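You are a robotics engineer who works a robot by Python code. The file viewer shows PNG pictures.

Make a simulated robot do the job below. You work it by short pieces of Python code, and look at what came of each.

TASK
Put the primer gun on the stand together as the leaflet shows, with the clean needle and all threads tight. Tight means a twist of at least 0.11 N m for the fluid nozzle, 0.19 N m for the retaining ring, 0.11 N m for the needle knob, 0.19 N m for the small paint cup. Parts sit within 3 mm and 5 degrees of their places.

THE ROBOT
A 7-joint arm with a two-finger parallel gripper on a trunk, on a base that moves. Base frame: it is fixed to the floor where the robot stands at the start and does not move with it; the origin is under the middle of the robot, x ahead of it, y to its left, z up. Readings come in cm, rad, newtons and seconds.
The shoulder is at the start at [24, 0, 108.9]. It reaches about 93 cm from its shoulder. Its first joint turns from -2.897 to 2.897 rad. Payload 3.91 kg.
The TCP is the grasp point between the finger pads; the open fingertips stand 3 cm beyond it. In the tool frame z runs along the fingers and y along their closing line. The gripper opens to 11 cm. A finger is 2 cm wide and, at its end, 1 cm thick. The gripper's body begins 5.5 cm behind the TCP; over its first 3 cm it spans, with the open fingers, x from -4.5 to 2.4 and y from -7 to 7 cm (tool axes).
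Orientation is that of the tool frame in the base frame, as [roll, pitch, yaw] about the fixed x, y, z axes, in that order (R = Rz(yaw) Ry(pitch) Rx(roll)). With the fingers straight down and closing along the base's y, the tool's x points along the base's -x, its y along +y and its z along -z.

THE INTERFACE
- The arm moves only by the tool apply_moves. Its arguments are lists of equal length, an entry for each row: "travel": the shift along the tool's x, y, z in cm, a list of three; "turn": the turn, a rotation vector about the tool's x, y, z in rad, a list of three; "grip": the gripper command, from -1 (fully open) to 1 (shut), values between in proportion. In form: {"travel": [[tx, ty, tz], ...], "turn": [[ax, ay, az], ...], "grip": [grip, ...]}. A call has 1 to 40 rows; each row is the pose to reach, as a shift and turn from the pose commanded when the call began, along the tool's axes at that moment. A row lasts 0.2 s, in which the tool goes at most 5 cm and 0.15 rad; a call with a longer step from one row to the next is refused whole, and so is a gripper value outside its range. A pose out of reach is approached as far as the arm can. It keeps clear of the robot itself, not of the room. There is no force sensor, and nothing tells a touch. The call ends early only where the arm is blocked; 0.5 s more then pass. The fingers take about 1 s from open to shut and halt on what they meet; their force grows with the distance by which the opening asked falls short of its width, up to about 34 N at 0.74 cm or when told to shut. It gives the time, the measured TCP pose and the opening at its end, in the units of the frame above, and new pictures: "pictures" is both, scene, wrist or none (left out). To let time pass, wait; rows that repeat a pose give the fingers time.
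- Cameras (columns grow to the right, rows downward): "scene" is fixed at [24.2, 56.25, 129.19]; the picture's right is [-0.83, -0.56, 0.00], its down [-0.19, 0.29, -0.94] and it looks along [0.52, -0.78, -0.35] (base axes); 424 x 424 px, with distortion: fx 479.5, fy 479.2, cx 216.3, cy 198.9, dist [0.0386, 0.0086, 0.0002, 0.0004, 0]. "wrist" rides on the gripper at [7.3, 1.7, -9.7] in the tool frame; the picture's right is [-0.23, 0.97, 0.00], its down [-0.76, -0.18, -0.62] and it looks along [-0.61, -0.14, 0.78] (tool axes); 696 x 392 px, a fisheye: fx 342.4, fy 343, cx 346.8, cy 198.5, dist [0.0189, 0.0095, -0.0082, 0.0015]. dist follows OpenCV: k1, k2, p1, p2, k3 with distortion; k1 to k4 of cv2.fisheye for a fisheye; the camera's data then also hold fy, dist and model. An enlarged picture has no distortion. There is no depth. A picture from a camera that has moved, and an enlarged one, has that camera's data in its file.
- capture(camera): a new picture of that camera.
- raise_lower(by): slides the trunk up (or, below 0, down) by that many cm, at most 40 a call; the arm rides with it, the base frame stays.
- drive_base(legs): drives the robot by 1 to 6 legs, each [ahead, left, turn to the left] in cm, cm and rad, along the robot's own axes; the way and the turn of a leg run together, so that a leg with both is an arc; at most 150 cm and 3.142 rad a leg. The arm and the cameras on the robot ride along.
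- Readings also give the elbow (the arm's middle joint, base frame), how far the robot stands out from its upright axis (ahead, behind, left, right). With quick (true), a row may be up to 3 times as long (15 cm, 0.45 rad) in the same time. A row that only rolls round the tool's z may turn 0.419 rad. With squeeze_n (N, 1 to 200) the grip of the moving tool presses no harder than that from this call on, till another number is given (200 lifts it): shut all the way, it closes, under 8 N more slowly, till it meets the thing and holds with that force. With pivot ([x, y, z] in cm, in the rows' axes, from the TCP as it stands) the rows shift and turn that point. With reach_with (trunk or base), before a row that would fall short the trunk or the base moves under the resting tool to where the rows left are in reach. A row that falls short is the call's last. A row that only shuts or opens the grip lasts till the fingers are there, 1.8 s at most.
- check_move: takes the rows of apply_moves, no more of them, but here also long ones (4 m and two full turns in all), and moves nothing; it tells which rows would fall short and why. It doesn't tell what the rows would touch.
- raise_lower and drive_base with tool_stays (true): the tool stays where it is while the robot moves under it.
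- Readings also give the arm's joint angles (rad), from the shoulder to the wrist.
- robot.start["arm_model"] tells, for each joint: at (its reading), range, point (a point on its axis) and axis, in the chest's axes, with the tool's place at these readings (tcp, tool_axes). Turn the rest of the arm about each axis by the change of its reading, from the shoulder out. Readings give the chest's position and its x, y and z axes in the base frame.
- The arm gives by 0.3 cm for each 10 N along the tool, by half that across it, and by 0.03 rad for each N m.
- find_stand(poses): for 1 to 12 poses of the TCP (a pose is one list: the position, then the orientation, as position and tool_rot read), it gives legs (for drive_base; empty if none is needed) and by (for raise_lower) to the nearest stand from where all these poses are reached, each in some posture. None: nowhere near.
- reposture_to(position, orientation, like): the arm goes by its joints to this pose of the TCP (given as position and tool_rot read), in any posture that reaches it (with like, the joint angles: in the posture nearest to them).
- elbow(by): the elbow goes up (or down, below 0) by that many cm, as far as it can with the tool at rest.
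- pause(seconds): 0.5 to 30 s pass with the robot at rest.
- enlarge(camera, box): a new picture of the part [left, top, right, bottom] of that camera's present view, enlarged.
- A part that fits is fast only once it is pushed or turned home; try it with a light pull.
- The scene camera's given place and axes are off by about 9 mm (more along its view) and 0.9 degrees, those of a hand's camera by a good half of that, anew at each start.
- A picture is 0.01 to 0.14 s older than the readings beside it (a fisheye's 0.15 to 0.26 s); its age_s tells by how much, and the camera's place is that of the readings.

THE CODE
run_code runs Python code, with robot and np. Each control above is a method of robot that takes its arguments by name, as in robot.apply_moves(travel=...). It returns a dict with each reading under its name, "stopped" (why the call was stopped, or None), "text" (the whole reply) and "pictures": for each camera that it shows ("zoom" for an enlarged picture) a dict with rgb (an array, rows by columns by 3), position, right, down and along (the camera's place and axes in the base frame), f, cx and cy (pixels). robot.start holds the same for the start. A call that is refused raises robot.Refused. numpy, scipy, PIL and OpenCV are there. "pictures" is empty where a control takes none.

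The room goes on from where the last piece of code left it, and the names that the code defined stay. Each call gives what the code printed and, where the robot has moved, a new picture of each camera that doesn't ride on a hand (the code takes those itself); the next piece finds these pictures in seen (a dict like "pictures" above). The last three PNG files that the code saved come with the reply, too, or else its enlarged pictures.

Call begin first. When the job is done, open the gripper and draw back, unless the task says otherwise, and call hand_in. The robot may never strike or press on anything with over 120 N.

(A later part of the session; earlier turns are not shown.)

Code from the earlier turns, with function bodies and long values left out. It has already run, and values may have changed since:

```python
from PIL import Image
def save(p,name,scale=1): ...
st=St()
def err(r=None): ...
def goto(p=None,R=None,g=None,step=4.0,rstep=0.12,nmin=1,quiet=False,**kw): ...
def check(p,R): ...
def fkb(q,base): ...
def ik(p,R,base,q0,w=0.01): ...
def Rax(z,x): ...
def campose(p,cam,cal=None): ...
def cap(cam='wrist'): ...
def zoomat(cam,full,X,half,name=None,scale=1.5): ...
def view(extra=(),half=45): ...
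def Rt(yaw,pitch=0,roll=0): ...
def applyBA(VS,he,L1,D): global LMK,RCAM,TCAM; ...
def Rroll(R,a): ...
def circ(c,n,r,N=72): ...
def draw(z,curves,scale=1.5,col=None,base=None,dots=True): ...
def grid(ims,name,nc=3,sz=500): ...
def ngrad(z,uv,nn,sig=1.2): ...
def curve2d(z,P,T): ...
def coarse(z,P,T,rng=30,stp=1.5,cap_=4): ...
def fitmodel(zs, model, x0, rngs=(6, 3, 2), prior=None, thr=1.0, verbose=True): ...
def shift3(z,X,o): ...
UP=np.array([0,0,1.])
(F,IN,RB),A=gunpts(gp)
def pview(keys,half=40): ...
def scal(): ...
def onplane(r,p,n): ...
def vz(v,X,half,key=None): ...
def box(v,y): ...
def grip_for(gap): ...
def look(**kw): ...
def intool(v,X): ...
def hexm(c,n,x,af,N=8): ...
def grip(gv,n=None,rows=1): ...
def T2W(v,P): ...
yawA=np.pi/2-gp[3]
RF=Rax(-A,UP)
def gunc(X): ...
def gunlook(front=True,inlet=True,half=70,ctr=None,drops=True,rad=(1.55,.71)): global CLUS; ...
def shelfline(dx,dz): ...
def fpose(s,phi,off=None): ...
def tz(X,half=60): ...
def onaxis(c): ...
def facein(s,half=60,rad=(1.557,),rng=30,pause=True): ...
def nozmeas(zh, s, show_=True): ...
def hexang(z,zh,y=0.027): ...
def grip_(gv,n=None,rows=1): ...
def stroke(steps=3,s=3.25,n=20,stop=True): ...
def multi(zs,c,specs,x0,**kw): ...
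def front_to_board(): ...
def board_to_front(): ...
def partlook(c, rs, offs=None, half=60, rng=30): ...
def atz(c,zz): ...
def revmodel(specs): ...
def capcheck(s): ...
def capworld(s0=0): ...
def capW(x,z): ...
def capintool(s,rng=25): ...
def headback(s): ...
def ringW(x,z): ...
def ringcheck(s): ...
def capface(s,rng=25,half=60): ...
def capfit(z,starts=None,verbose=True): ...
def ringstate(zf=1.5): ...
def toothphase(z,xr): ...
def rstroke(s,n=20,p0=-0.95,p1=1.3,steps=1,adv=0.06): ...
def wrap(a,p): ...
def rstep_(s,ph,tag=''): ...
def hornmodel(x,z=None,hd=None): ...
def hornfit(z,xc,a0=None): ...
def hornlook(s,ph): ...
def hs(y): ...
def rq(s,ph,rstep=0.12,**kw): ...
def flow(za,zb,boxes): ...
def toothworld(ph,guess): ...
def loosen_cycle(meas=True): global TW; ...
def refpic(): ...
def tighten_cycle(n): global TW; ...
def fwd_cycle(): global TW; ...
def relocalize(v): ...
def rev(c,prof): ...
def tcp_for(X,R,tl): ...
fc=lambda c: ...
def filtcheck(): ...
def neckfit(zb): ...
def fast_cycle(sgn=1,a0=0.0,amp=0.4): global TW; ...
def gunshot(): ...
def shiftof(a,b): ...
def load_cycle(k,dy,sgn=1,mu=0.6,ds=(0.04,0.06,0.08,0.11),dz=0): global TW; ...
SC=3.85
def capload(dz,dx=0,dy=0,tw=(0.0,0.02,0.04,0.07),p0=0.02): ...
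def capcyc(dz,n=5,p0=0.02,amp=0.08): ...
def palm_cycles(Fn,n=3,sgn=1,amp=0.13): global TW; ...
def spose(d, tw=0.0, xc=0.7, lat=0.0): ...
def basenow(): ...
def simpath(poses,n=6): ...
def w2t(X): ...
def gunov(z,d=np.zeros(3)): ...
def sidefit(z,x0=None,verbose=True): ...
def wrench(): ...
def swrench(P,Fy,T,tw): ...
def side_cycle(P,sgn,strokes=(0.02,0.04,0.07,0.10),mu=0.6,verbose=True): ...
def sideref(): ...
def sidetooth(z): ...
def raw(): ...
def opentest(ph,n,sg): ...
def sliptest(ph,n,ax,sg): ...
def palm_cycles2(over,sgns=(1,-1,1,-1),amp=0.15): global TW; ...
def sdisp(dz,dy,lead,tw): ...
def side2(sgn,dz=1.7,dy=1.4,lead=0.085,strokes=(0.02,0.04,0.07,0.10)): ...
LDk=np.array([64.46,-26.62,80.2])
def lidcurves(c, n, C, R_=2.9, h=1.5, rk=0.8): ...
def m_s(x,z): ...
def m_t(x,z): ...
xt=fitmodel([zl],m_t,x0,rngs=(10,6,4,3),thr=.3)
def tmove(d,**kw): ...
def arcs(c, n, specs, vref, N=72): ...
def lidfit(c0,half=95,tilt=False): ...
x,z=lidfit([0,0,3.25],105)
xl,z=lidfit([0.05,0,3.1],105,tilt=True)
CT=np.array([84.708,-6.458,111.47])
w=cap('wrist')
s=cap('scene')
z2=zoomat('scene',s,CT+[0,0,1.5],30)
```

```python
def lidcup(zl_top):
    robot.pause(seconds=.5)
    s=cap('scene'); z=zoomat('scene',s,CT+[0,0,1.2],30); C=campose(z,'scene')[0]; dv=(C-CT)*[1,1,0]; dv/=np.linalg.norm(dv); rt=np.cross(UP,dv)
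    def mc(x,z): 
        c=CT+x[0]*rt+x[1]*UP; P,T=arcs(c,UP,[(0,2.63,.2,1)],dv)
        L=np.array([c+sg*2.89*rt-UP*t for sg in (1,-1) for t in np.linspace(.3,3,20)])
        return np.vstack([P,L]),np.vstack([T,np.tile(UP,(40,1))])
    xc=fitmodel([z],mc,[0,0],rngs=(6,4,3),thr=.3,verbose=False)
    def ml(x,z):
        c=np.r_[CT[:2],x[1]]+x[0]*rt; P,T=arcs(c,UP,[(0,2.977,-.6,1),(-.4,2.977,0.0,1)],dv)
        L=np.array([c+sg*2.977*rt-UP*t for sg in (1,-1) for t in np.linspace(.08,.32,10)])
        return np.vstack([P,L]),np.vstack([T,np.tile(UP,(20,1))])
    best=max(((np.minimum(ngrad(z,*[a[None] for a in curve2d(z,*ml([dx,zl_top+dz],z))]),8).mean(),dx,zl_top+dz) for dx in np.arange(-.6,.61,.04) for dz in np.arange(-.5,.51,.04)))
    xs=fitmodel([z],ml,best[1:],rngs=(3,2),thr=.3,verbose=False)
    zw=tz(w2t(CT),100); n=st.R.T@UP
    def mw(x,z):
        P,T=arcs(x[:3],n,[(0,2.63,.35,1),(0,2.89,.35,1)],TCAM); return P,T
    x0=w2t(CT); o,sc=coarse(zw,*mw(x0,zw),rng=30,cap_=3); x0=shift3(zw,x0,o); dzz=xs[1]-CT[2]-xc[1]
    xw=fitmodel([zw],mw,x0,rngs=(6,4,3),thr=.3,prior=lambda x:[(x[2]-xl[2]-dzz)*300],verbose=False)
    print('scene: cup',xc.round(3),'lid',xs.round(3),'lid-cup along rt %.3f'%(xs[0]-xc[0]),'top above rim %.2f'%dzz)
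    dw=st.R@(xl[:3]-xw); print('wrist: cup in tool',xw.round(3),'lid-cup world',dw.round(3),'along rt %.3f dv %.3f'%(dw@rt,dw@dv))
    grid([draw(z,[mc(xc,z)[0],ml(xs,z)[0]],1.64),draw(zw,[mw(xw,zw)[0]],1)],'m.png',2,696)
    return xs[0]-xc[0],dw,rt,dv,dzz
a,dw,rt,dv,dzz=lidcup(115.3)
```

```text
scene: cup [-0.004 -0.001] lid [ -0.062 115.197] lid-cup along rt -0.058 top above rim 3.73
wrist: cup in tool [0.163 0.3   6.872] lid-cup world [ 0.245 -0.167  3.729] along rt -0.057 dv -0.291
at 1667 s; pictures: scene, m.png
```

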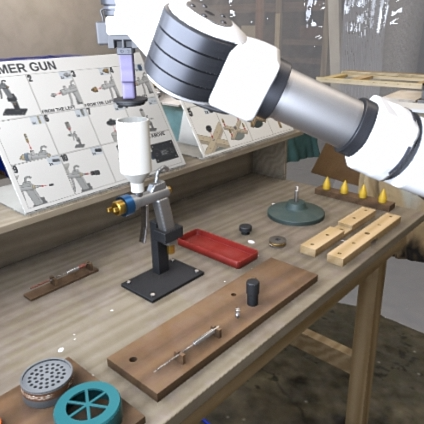

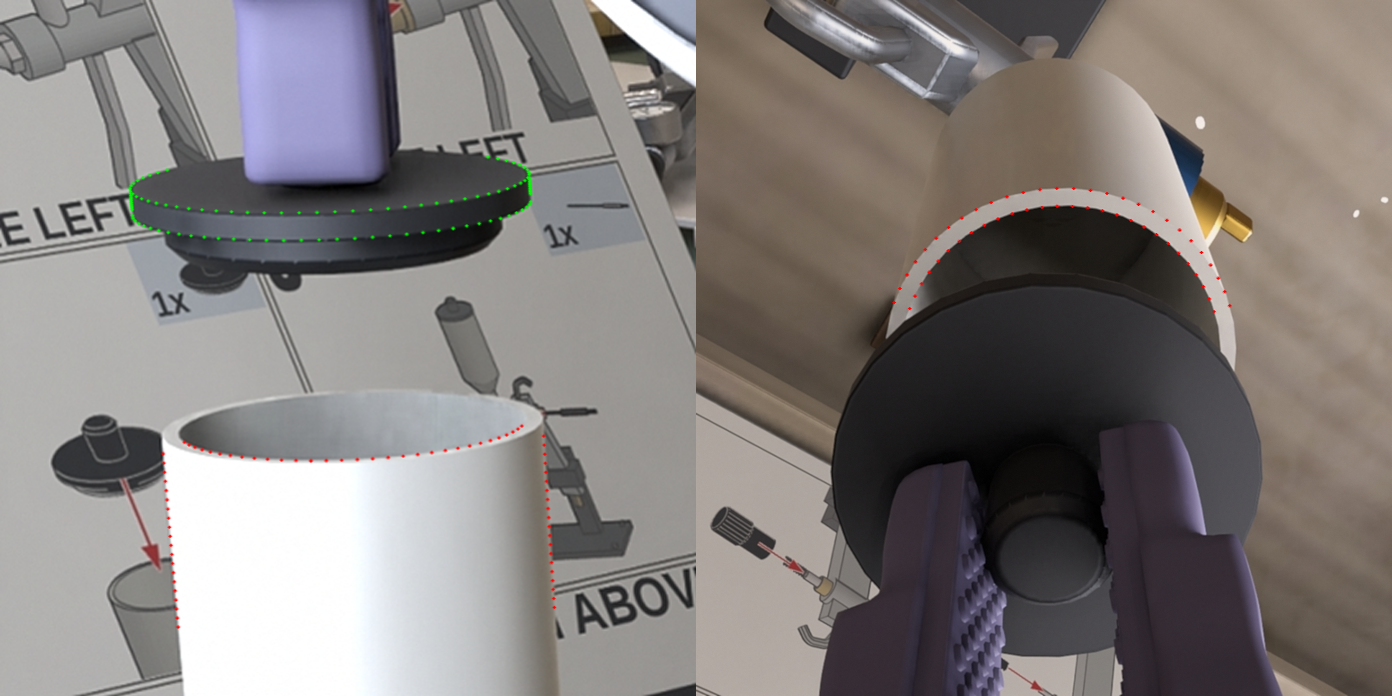

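```python
goto(st.p-[dw[0],dw[1],dzz-1.9],step=.6,quiet=True)
a,dw,rt,dv,dzz=lidcup(CT[2]+1.9); print(err()[0].round(2))
```

```text
scene: cup [-0.004 -0.01 ] lid [  0.162 113.256] lid-cup along rt 0.165 top above rim 1.80
wrist: cup in tool [-0.121 -0.003  5.061] lid-cup world [-0.168 -0.118  1.918] along rt 0.203 dv 0.033
[ 0.1  -0.2  -0.23]
at 1669 s; pictures: scene, m.png
```

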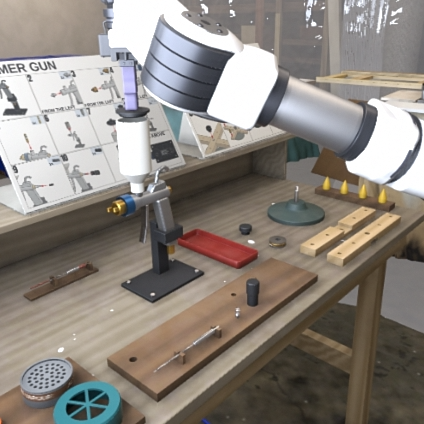

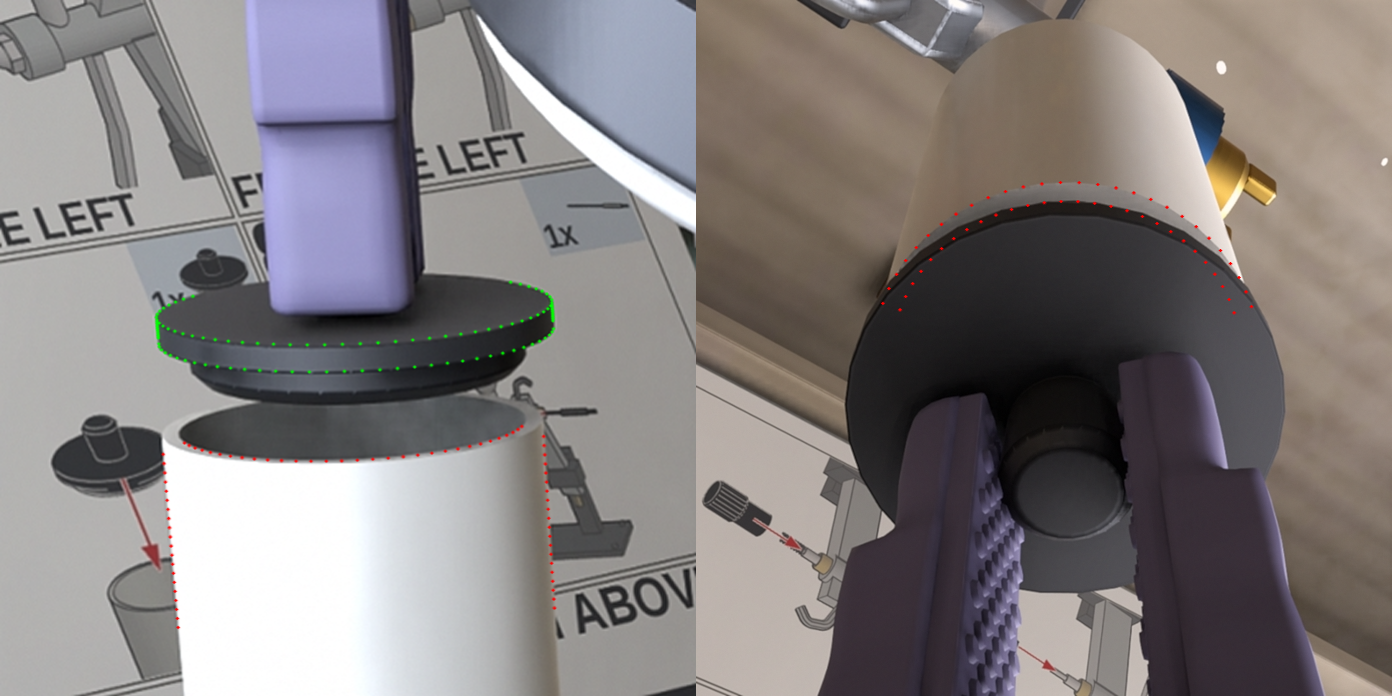

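```python
goto(st.p-0.12*rt-[0,0,0.55],step=.3,quiet=True)
a,dw,rt,dv,dzz=lidcup(CT[2]+1.25); print(err()[0].round(2))
if abs(a)<0.2:
    for i in range(4):
        goto(st.p-0.15*a*rt-[0,0,0.25],step=.25,quiet=True); print(st.p[2].round(2),err()[0].round(2),err()[1].round(3))
    a,dw,rt,dv,dzz=lidcup(CT[2]+0.5)
```

```text
scene: cup [-0.004 -0.013] lid [  0.079 112.655] lid-cup along rt 0.083 top above rim 1.20
wrist: cup in tool [-0.042  0.076  4.341] lid-cup world [-0.056 -0.128  1.198] along rt 0.129 dv -0.052
[ 0.18 -0.26 -0.3 ]
115.84 [ 0.09 -0.36 -0.19] [-0.    -0.     0.001]
115.59 [ 0.15 -0.24 -0.12] [-0.    -0.     0.001]
115.34 [ 0.15 -0.29 -0.19] [-0.    -0.     0.001]
115.09 [ 0.07 -0.17  0.04] [-0.002 -0.002  0.001]
scene: cup [ 0.    -0.091] lid [  0.069 111.865] lid-cup along rt 0.068 top above rim 0.49
wrist: cup in tool [0.183 0.074 3.795] lid-cup world [0.115 0.019 0.653] along rt -0.095 dv -0.068
at 1674 s; pictures: scene, m.png
```

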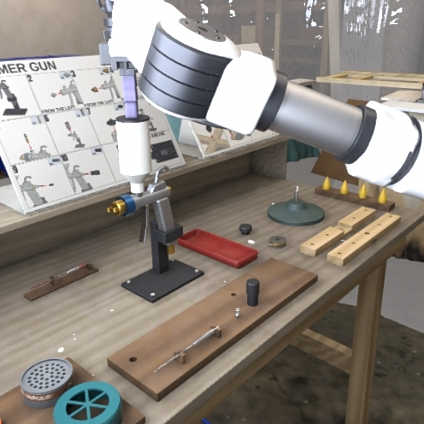

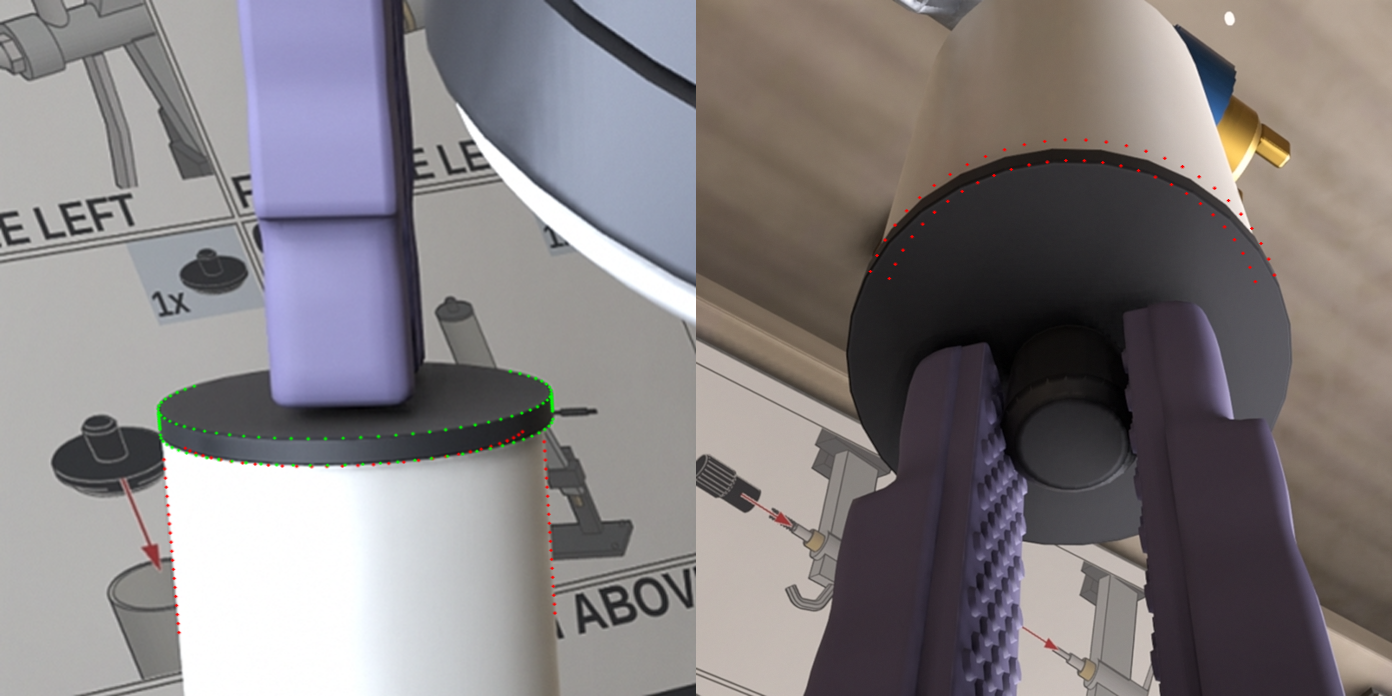

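```python
p_l=st.p-0.07*rt
for dz in (-0.3,-0.7,-0.2,0.1,0.35):
    goto(p_l+[0,0,dz],step=.25,quiet=True); print(dz,st.last['position'],err()[0].round(2))
a,dw,rt,dv,dzz=lidcup(CT[2]+0.5)
```

```text
-0.3 [84.67, -6.35, 115.1] [ 0.04 -0.23  0.31]
-0.7 [84.61, -6.33, 114.94] [-0.02 -0.21  0.55]
-0.2 [84.63, -6.33, 114.93] [-0.   -0.21  0.04]
0.1 [84.65, -6.33, 114.93] [ 0.02 -0.21 -0.26]
0.35 [84.65, -6.33, 114.93] [ 0.02 -0.21 -0.51]
scene: cup [-0.01  -0.052] lid [ -0.004 111.897] lid-cup along rt 0.006 top above rim 0.48
wrist: cup in tool [0.01  0.07  3.988] lid-cup world [-0.02  -0.089  0.846] along rt 0.077 dv -0.049
at 1677 s; pictures: scene, m.png
```

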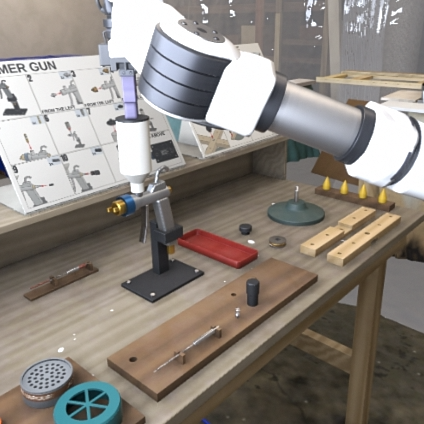

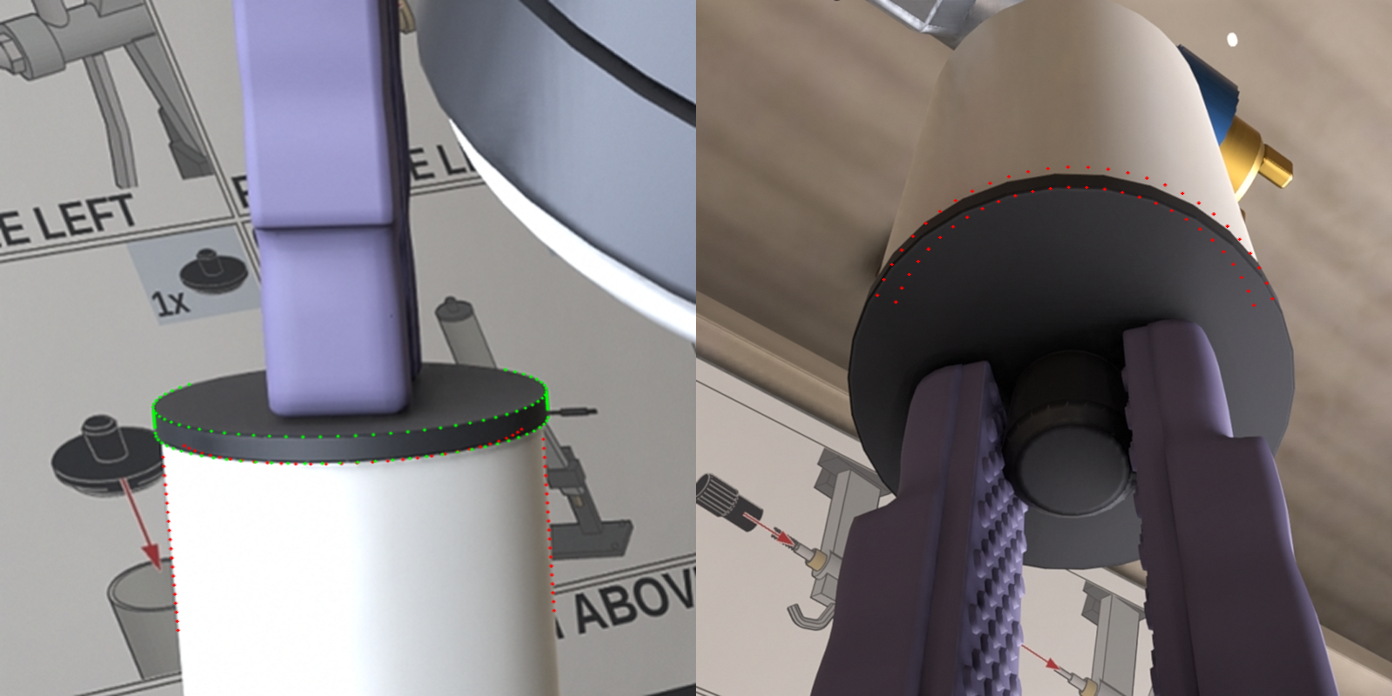

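```python
p_l0=p_l+[0,0,-0.2]; R_l=st.R.copy()
goto(p_l0,quiet=True); grip_(1,200)
L=[]
for a_ in (0.02,0.04,0.07,0.1):
    goto(p_l0,Rroll(R_l,a_),rstep=.02,quiet=True); L.append((round(err()[1][2]*1000),st.last['finger_gap']))
print('twist',L)
grip_(grip_for(2.6)); goto(p_l0+[0,0,.1],R_l,quiet=True); grip_(1,200); z0_=st.last['position'][2]
for dz in np.arange(0.3,1.5,0.15):
    goto(p_l0+[0,0,dz],step=.15,quiet=True); print(round(dz,2),round(st.last['position'][2]-z0_,2),err()[0].round(2))
    if st.last['position'][2]-z0_>0.25: break
s=cap('scene'); z2=zoomat('scene',s,CT+[0,0,1.2],30); save(z2,'z2.png')
```

```text
twist [(-6, 1.64), (-5, 1.64), (-11, 1.64), (-5, 1.64)]
0.3 0.0 [-0.   -0.19 -0.28]
0.45 0.0 [ 0.01 -0.19 -0.43]
0.6 0.35 [ 0.13 -0.21 -0.23]
at 1685 s; pictures: scene, z2.png
```

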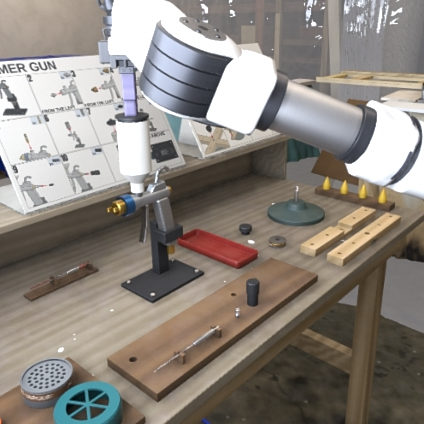

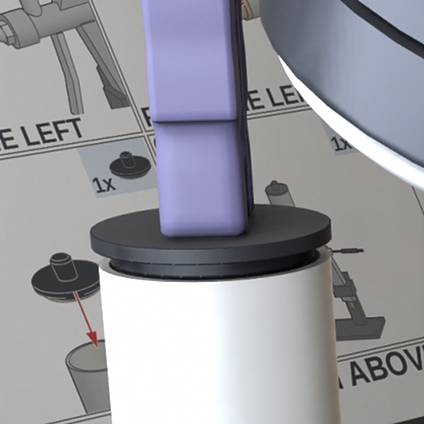

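```python
for dz in (0.3,0.0,-0.3,-0.6,-0.6,-0.1,0.1,0.25):
    goto(p_l0+[0,0,dz],step=.2,quiet=True); print(dz,round(st.last['position'][2]-z0_,2),err()[0].round(2))
goto(p_l0+[0,0,-0.3],step=.2,quiet=True)
goto(p_l0+[0,0,-0.05],step=.2,quiet=True)
grip_(grip_for(3.0))
goto(p_l0+[0,0,4],step=1,quiet=True)
a,dw,rt,dv,dzz=lidcup(CT[2]+0.43)
```

```text
0.3 0.09 [ 0.06 -0.21 -0.19]
0.0 -0.07 [ 0.07 -0.35 -0.05]
-0.3 -0.08 [ 0.06 -0.36  0.24]
-0.6 -0.08 [ 0.05 -0.36  0.54]
-0.6 -0.08 [ 0.05 -0.36  0.54]
-0.1 -0.08 [ 0.1  -0.37  0.04]
0.1 0.06 [ 0.19 -0.23 -0.02]
0.25 0.07 [ 0.19 -0.23 -0.16]
scene: cup [-0.004 -0.099] lid [ -0.022 111.855] lid-cup along rt -0.018 top above rim 0.48
wrist: cup in tool [0.242 0.159 7.477] lid-cup world [ 0.214 -0.008  4.334] along rt -0.147 dv -0.156
at 1693 s; pictures: scene, m.png
```

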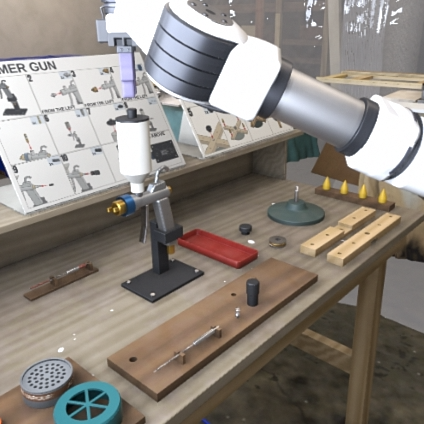

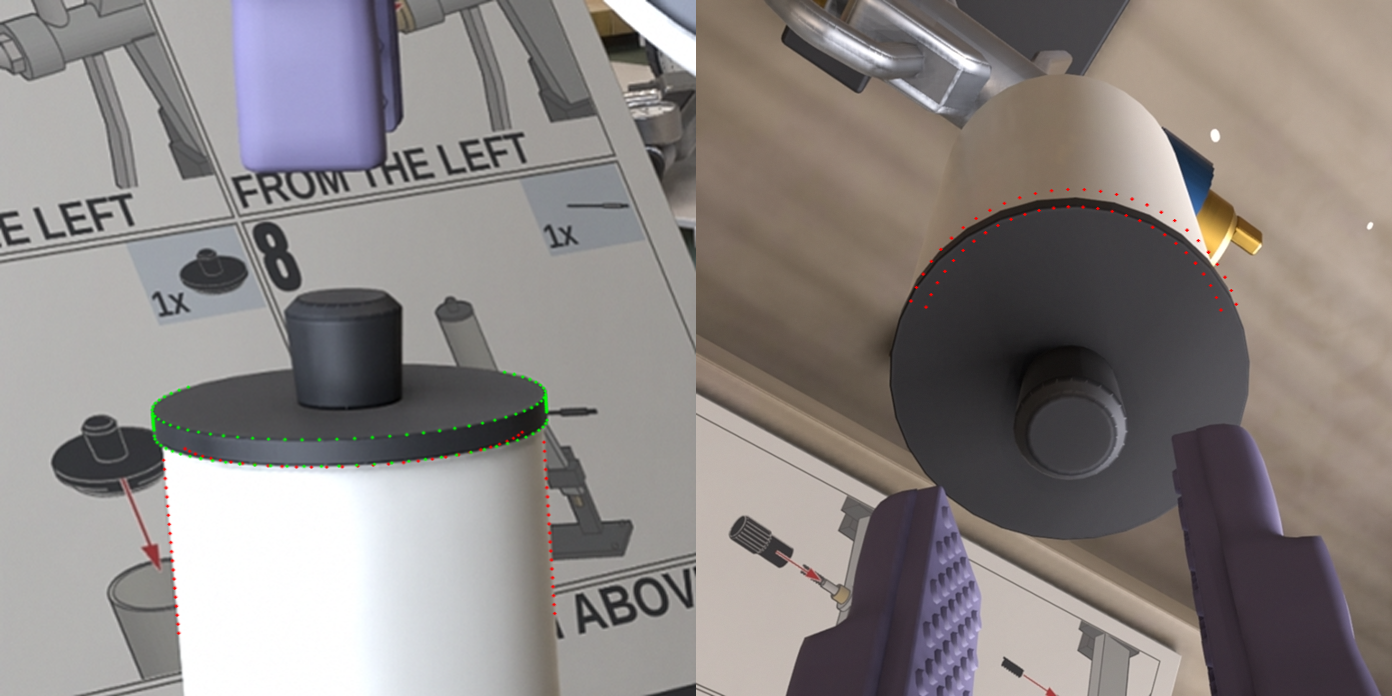

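```python
goto(p_l0+[0,0,1.8],step=1,quiet=True)
x,z=lidfit([0,0,4.75],100)
tmove(x[:3]-[0.03,0.025,3.15],step=.5); p_l1=st.p.copy()
def lidtest():
    goto(p_l1,step=.5,quiet=True); grip_(1,3); robot.pause(seconds=.5); g=st.last['finger_gap']
    goto(p_l1+[0,0,0.5],step=.1,quiet=True); print('gap',g,st.last['finger_gap'],err()[0].round(2))
    return lidcup(CT[2]+0.6)
a,dw,rt,dv,dzz=lidtest()
```

```text
fit [ 0.104 -0.024  4.461  0.    -0.   ] n 185 inl 0.64 med 0.54
gap 1.72 1.76 [ 0.06 -0.03 -0.35]
scene: cup [-0.004 -0.098] lid [ -0.023 111.856] lid-cup along rt -0.019 top above rim 0.48
wrist: cup in tool [0.145 0.104 4.348] lid-cup world [ 0.105 -0.029  1.205] along rt -0.055 dv -0.094
at 1701 s; pictures: scene, m.png
```

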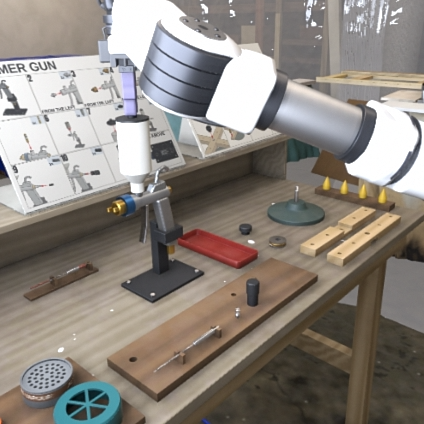

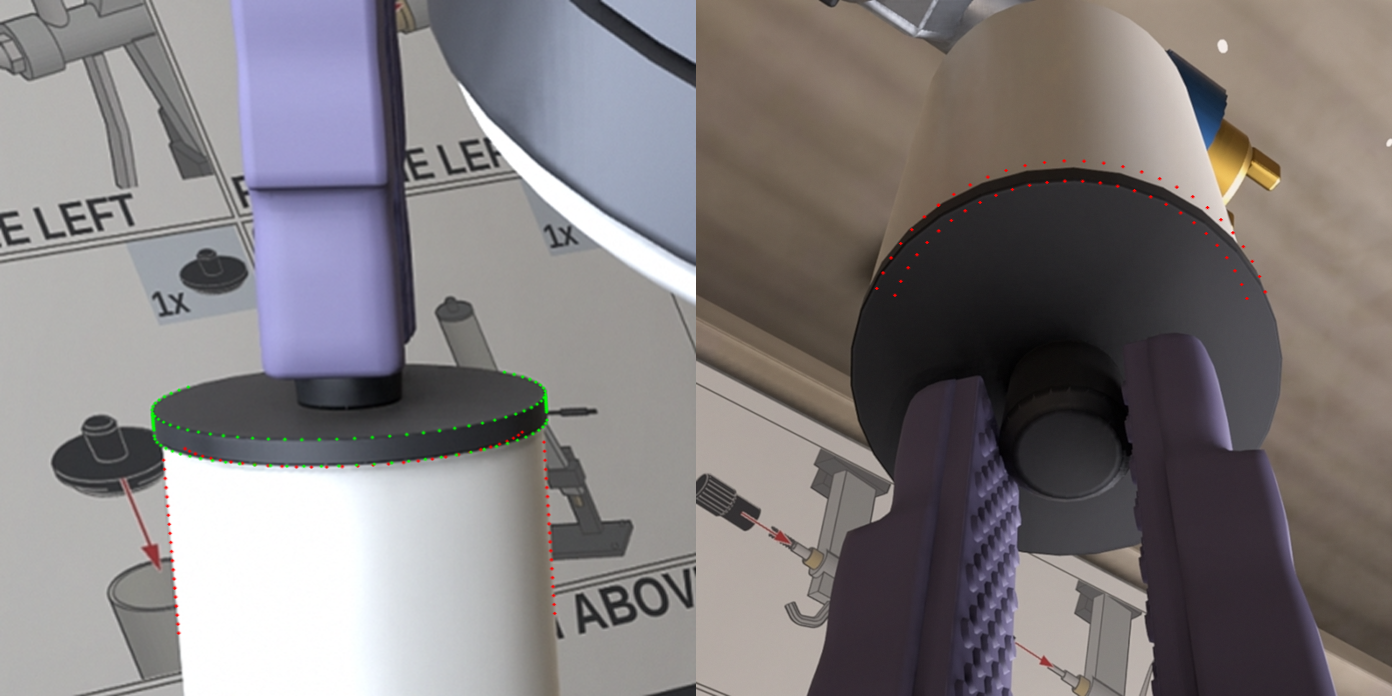

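```python
grip_(grip_for(3.6),200)
goto(p_l1+[0,0,5],step=1.5,quiet=True)
goto([78,6,118],quiet=True)
goto([77,10,106],Rt(yawA),quiet=True)
goto([84,9,103],Rt(yawA,0.8),quiet=True)
goto(F+10*A+[0,0,2],RF)
OFF=np.array([0.1,0.2,-0.1])
goto(*fpose(5.5,0.0),step=1.5,quiet=True); z=hornlook(5.5,0.0)
xc=z['xc']; OFF=OFF+st.R@np.array([xc[0]-.03,xc[1]-.025,xc[2]-(5.5-2.1)]); print(OFF)
goto(*fpose(SC,0.0),step=1,quiet=True); z=hornlook(SC,0.0)
Image.fromarray(z['ov']).save('m.png')
```

```text
t 1710.1 pos [86.49, 6.5, 97.81] dp [ 0.14 -0.14 -0.2 ] dr(tool) [-0.002 -0.     0.001] gap 3.66 q [-1.002, 1.21, 1.131, 0.775, 0.552, 1.906, 1.545] elb [54.41, 16.62, 98.53] 
cap [ 0.33   0.218  3.224  0.01  -0.005] horn world -0.239 tooth world -0.061 gap 3.66
[-0.069  0.399  0.2  ]
cap [-0.071  0.056  1.67   0.008 -0.002] horn world -0.252 tooth world -0.059 gap 3.66
at 1713 s; pictures: scene, m.png
```

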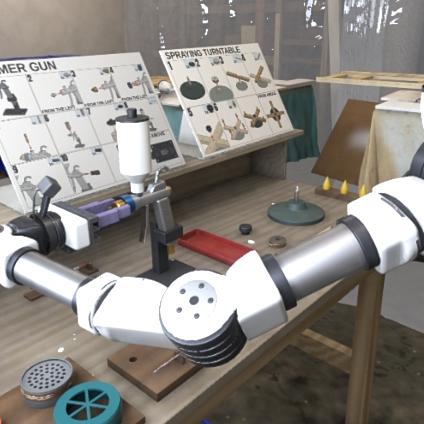

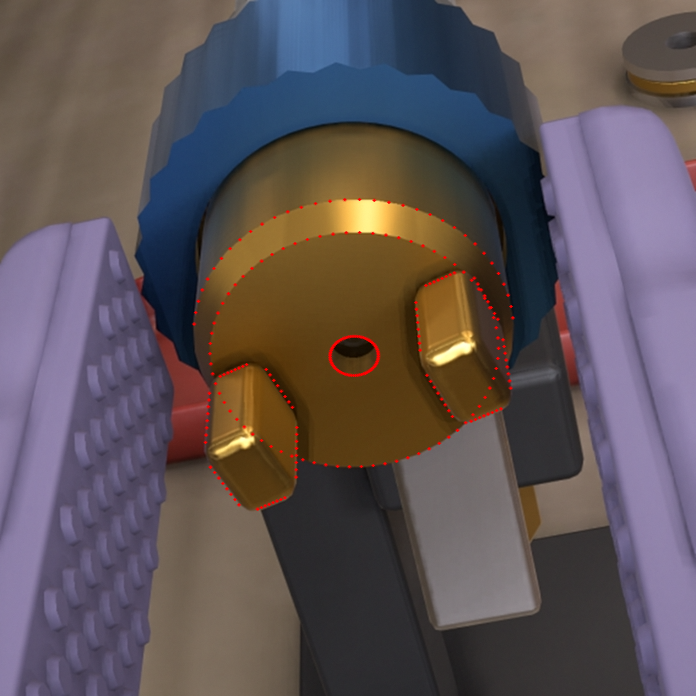

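```python
P_,R_=fpose(SC,0.02)
goto(P_,R_,quiet=True); grip_(1,200); e0=(err()[0]@st.R); L=[]
for d in np.arange(0.4,2.5,0.2):
    goto(P_-d*R_[:,2],R_,step=.2,quiet=True); e=((err()[0]@st.R)-e0)[2]; L.append(float(round(e,2)))
    if d-e>0.3: break
print(L)
for a_ in (0.01,0.02,0.04):
    goto(P_-(d-.3)*R_[:,2],Rroll(R_,a_),step=.2,rstep=.01,quiet=True); print(a_,((err()[0]@st.R)-e0).round(2),round(err()[1][2]*1000),st.last['finger_gap'])
e=((err()[0]@st.R)-e0)[2]
goto(st.p+e*R_[:,2],step=.3,quiet=True); grip_(grip_for(3.6))
goto(*fpose(SC,0.0),step=.5,quiet=True); z=hornlook(SC,0.0)
z=capcyc(-0.3,n=1)
Image.fromarray(z['ov']).save('m.png')
```

```text
[0.4, 0.6, 0.8, 1.0, 1.19, 1.39, 1.59, 0.69]
0.01 [0.06 0.03 0.39] -9 2.54
0.02 [0.07 0.03 0.38] -13 2.53
0.04 [0.08 0.04 0.38] -14 2.53
cap [-0.057 -0.022  1.812  0.008  0.005] horn world -0.237 tooth world -0.062 gap 3.63
dz -0.3 dr -23
cap [-0.039  0.025  1.774  0.006 -0.006] horn world -0.242 tooth world -0.057 gap 3.66
at 1729 s; pictures: scene, m.png
```

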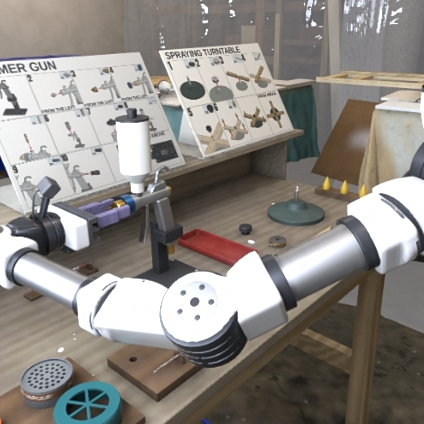

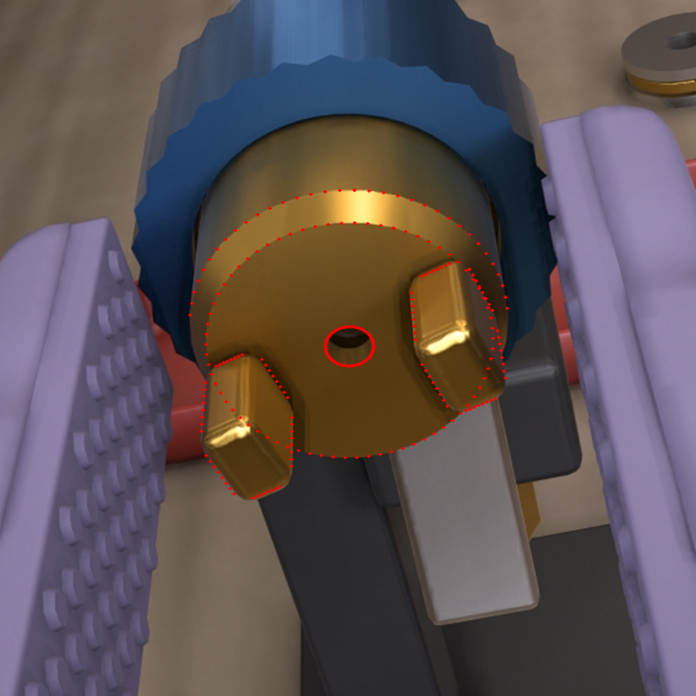

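```python
goto(*fpose(8,0),step=1.5,quiet=True)
front_to_board()
goto([58,-2,108],Rt(0.3),quiet=True); print(st.last['text'])
B=basenow()
RR=Rax(A,UP)
for nm_,p_,R_,q0 in (('rear',RB-8*A,RR,[1.18,1.21,-1.49,1.42,-0.38,1.35,-1.54]),
                  ('free',[58,-12,108],Rt(0),[1.16,1.63,-1.75,2.47,-1.67,1.41,-1.83]),
                  ('free2',[58,-12,108],Rt(-yawA),[1.16,1.63,-1.75,2.47,-1.67,1.41,-1.83]),
                  ('needle +x back',[63.6,1,81.3],Rt(yawA),[1.16,1.63,-1.75,2.47,-1.67,1.41,-1.83]),
                  ('insert +x back',RB-12*A+[0,0,2.3],Rt(yawA),[1.16,1.63,-1.75,2.47,-1.67,1.41,-1.83]),
                  ('insert2 +x back',RB-2*A+[0,0,2.3],Rt(yawA),[1.16,1.63,-1.75,2.47,-1.67,1.41,-1.83])):
    for q7 in (q0[6],2.5,-2.9):
        q,e=ik(np.array(p_,float),R_,B,np.r_[q0[:6],q7])
        if e<0.01: print(nm_,q.round(2),'e %.3f'%e,'elbow',fkb(q,B)[2][3].round(0)); break
    else: print(nm_,'none')
print(Rt(yawA).round(2))
```

```text
time_s: 1737.1
position: [58.12, -2.23, 107.5]
tool_rot: [3.136, 0.004, -2.839]
finger_gap: 3.66
joint angles: [-1.576, 1.805, 1.035, 2.374, 1.023, 1.754, 1.82]
elbow: [36.8, 25.89, 119.91]
joints allow a turn about the tool's z of: [1.222, -0.698]
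trunk travel left (down, up): [-61.5, 6.8]
robot x, y, heading: [6.54, -5.85, -0.111]
stands out: [55.8, 34.0, 42.0, 34.0]
chest position: [20.51, -7.01, 109.83]
chest axes: [[0.9942, -0.1074, 0.0], [0.1074, 0.9942, 0.0001], [0.0, -0.0001, 1.0]]
rear [ 1.15  1.21 -1.47  1.28 -0.37  1.44 -1.58] e 0.000 elbow [ 44. -40.  98.]
free [ 1.27  1.8  -1.02  2.37 -1.01  1.77 -2.03] e 0.000 elbow [ 40. -42. 120.]
free2 [ 1.43  2.06 -1.09  2.37 -0.9   1.52 -0.76] e 0.000 elbow [ 34. -39. 128.]
needle +x back [ 0.83  1.04 -1.6   2.31 -2.    1.9   3.  ] e 0.000 elbow [ 51. -31.  92.]
insert +x back [ 1.02  1.75 -1.52  1.59 -1.39  1.62  2.16] e 0.000 elbow [ 49. -39. 116.]
insert2 +x back [ 0.87  1.76 -1.52  1.64 -1.38  1.61  2.36] e 0.000 elbow [ 53. -36. 117.]
[[-0.12 -0.99 -0.  ]
 [-0.99  0.12  0.  ]
 [ 0.    0.   -1.  ]]
at 1737 s; pictures: scene
```

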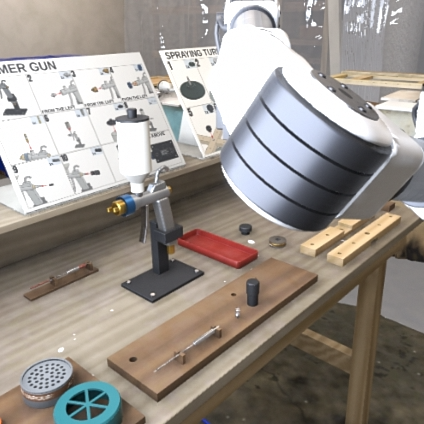

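```python
Rn=Rt(yawA)
simpath([([68,-18,110],Rt(1.0)),(RB-12*A+[0,0,8],Rn),(RB-12*A+[0,0,2.3],Rn),(RB-1.5*A+[0,0,2.3],Rn)])
print(check(RB-1.5*A+[0,0,2.3],Rn))
goto([68,-18,110],Rt(1.0),quiet=True)
goto(RB-11*A+[0,0,8],Rn,quiet=True)
Rlook=Rt(yawA,-0.6); print(Rlook.round(2)); print(check(RB-7*A+[0,0,2],Rlook))
goto(RB-7*A+[0,0,3],Rlook); 
robot.pause(seconds=.5); w=cap('wrist'); save(w,'w.png'); zb1=tz(w2t(RB),60); save(zb1,'z.png')
```

```text
[ 68 -18 110] [-1.06  2.16  1.32  2.03  0.94  1.51  1.01] e 0.000 elbow [ 50.  14. 131.] wrist [ 68. -18. 131.]
[ 82.2 -26.3 104. ] [-0.57  2.07  1.72  1.53  1.06  1.46  0.69] e 0.000 elbow [ 60.   2. 127.] wrist [ 82. -26. 125.]
[ 82.2 -26.3  98.3] [-0.56  2.01  1.78  1.59  1.13  1.37  0.66] e 0.000 elbow [ 61.   3. 124.] wrist [ 82. -26. 119.]
[ 83.5 -15.8  98.3] [-0.79  2.01  1.76  1.64  1.13  1.37  0.82] e 0.000 elbow [ 58.   9. 125.] wrist [ 84. -16. 119.]
every row is in reach
[[-0.1  -0.99  0.07]
 [-0.82  0.12  0.56]
 [-0.56  0.   -0.83]]
every row is in reach
 t 1741.9 pos [83.06, -21.4, 98.92] dp [ 0.22 -0.1  -0.09] dr(tool) [-0.006  0.    -0.002] gap 3.66 q [-0.374, 1.991, 1.885, 1.517, 1.436, 1.819, 0.569] elb [63.87, -2.98, 123.57]
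at 1742 s; pictures: scene, w.png, z.png
```

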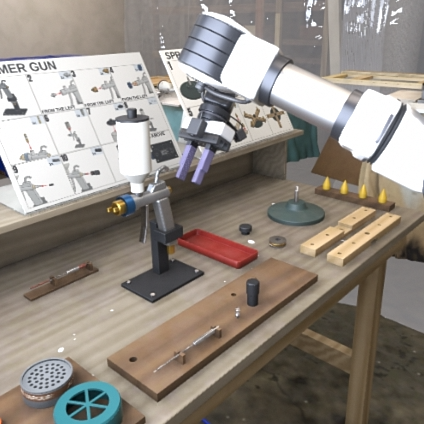

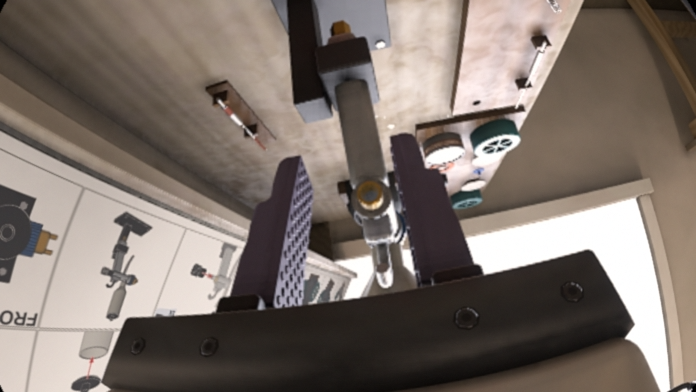

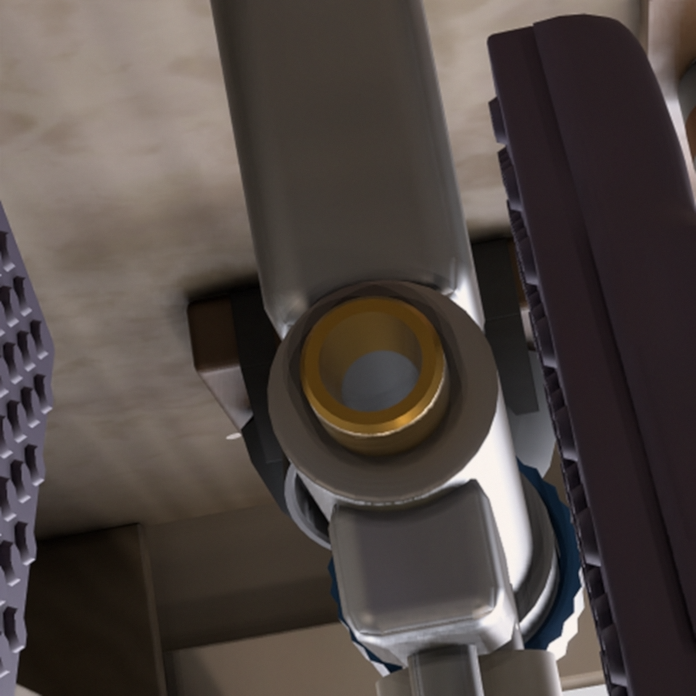

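```python
vb1=view({'rb':(RB,45)}); relocalize(vb1)
Rl2=Rt(yawA,-0.8)
pc=RB-17.5*A   # camera on the axis
p2=pc-Rl2@TCAM; print(p2, gunc(p2+Rl2@[0,0,3]), check(p2,Rl2))
goto(p2+[0,0,2.5],Rl2,g=grip_for(8),quiet=True); goto(p2,step=1)
robot.pause(seconds=.5); w=cap('wrist'); save(w,'w.png'); zb2=tz(w2t(RB),30); save(zb2,'z.png')
```

```text
loc n 4 0 cost 3.9 p [ 83.122 -21.448  98.867] true-cmd [ 0.279 -0.144 -0.139] [0.2 2.6 2.7] sd [0.042 0.056 0.046]
[ 84.701 -19.893  94.941] [  1.667 -14.379  -3.156] every row is in reach
 t 1744.3 pos [84.81, -20.19, 94.72] dp [ 0.11 -0.3  -0.22] dr(tool) [-0.    -0.002 -0.007] gap 8.06 q [-0.269, 1.929, 2.037, 1.442, 1.557, 1.871, 0.564] elb [64.68, -6.03, 120.9] 
at 1745 s; pictures: scene, w.png, z.png
```

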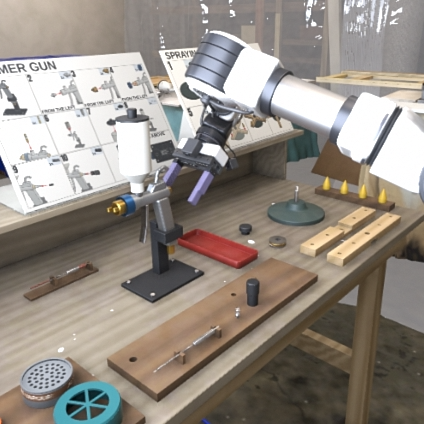

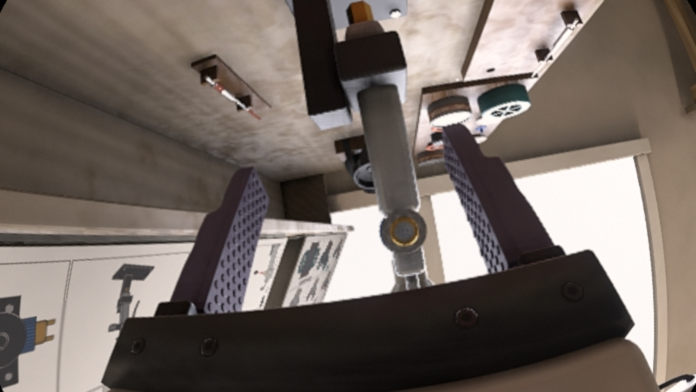

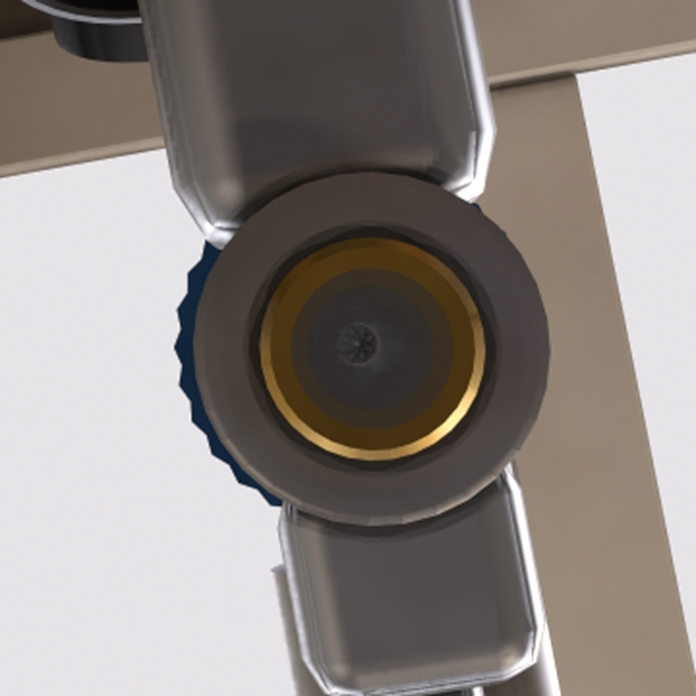

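```python
vb2=view({'rb':(RB,30)}); relocalize(vb2)
zA=vz(vb1,RB,45) if False else vb1['x']['rb']; zB=vb2['x']['rb']
for v_,z_ in ((vb1,zA),(vb2,zB)): z_['Ctrue'],z_['Rtrue']=v_['full']['Ctrue'],v_['full']['Rtrue']
def mb(x,z):
    ref=z['Ctrue']-RB+[0,0,1e-3]
    if z is zA: sp=[(0,x[3],-1,1),(0.07,x[4],-1,0.3),(x[5],x[6],-.8,.2)]
    else: sp=[(0,x[3],-1,1),(0.07,x[4],-1,1),(x[5],x[6],-1,1)]
    return arcs(x[:3],A,sp,UP)
x0=np.r_[RB,0.54,0.75,0.9,1.22]
for z_ in (zA,zB):
    o,sc=coarse(z_,*mb(x0,z_),rng=40,cap_=3); print(o,sc)
o,sc=coarse(zB,*mb(x0,zB),rng=40,cap_=3); x0[:3]=shift3(zB,x0[:3],o)
xb=fitmodel([zA,zB],mb,x0,rngs=(14,8,5,3),thr=.3)
print('RB old',RB,'new',xb[:3].round(3),gunc(xb[:3]))
grid([draw(zA,[mb(xb,zA)[0]],1),draw(zB,[mb(xb,zB)[0],circ(F,A,.22,24)],1)],'m.png',2,696)
```

```text
loc n 0 0 cost 0.5 p [ 84.851 -20.167  94.737] true-cmd [ 0.15  -0.275 -0.204] [ 1.5 -5.2  4.9] sd [0.059 0.057 0.057]
[-2.5  0.5] 2.744312226878741
[ -2.5 -17.5] 2.864473869998243
fit [ 83.7   -14.443  95.887   0.537   0.745   0.984   1.24 ] n 309 inl 0.83 med 0.18
RB old [ 83.716 -14.359  96.007] new [ 83.7   -14.443  95.887] [ -0.005 -11.249  -0.12 ]
at 1745 s; pictures: m.png
```

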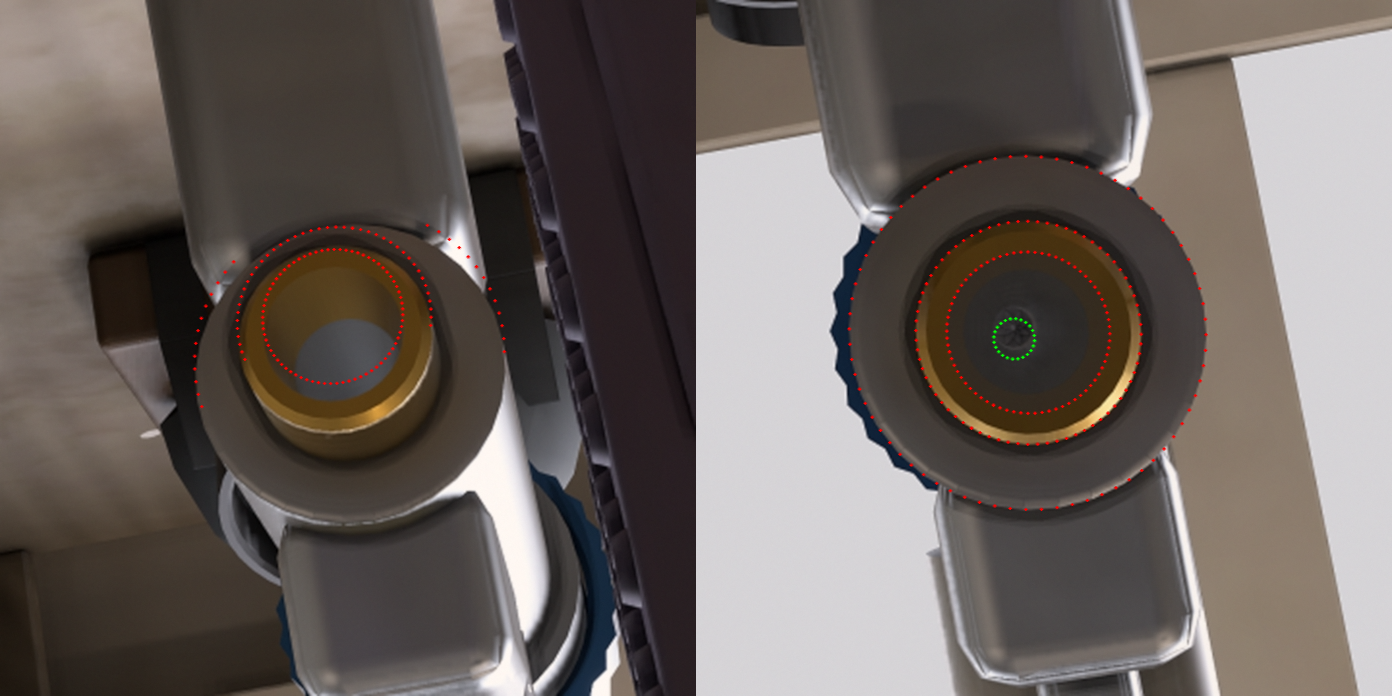

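```python
RB=RB-0.06*A
goto(st.p+[0,0,6]-3*A,g=grip_for(3.0),quiet=True)
goto([76,-22,108],Rn,quiet=True)
goto([66,-6,102],Rn,quiet=True)
NG=np.array([63.65,1.5,79.0])
goto(NG+[0,0,9]+3*A,Rn); 
robot.pause(seconds=.5); w=cap('wrist'); save(w,'w.png'); zn1=tz(w2t(NG+4*A),130); save(zn1,'z.png')
s=cap('scene'); z2=zoomat('scene',s,NG+4*A,45); Image.fromarray(z2['rgb']).resize((848,848),Image.BICUBIC).save('z2.png')
```

```text
t 1750.9 pos [64.07, 4.51, 87.91] dp [ 0.05  0.03 -0.09] dr(tool) [ 0.002  0.002 -0.001] gap 3.02 q [-1.618, 1.618, 1.639, 2.3, 1.58, 1.485, 0.906] elb [36.62, 27.71, 111.35]
at 1751 s; pictures: scene, w.png, z.png, z2.png
```

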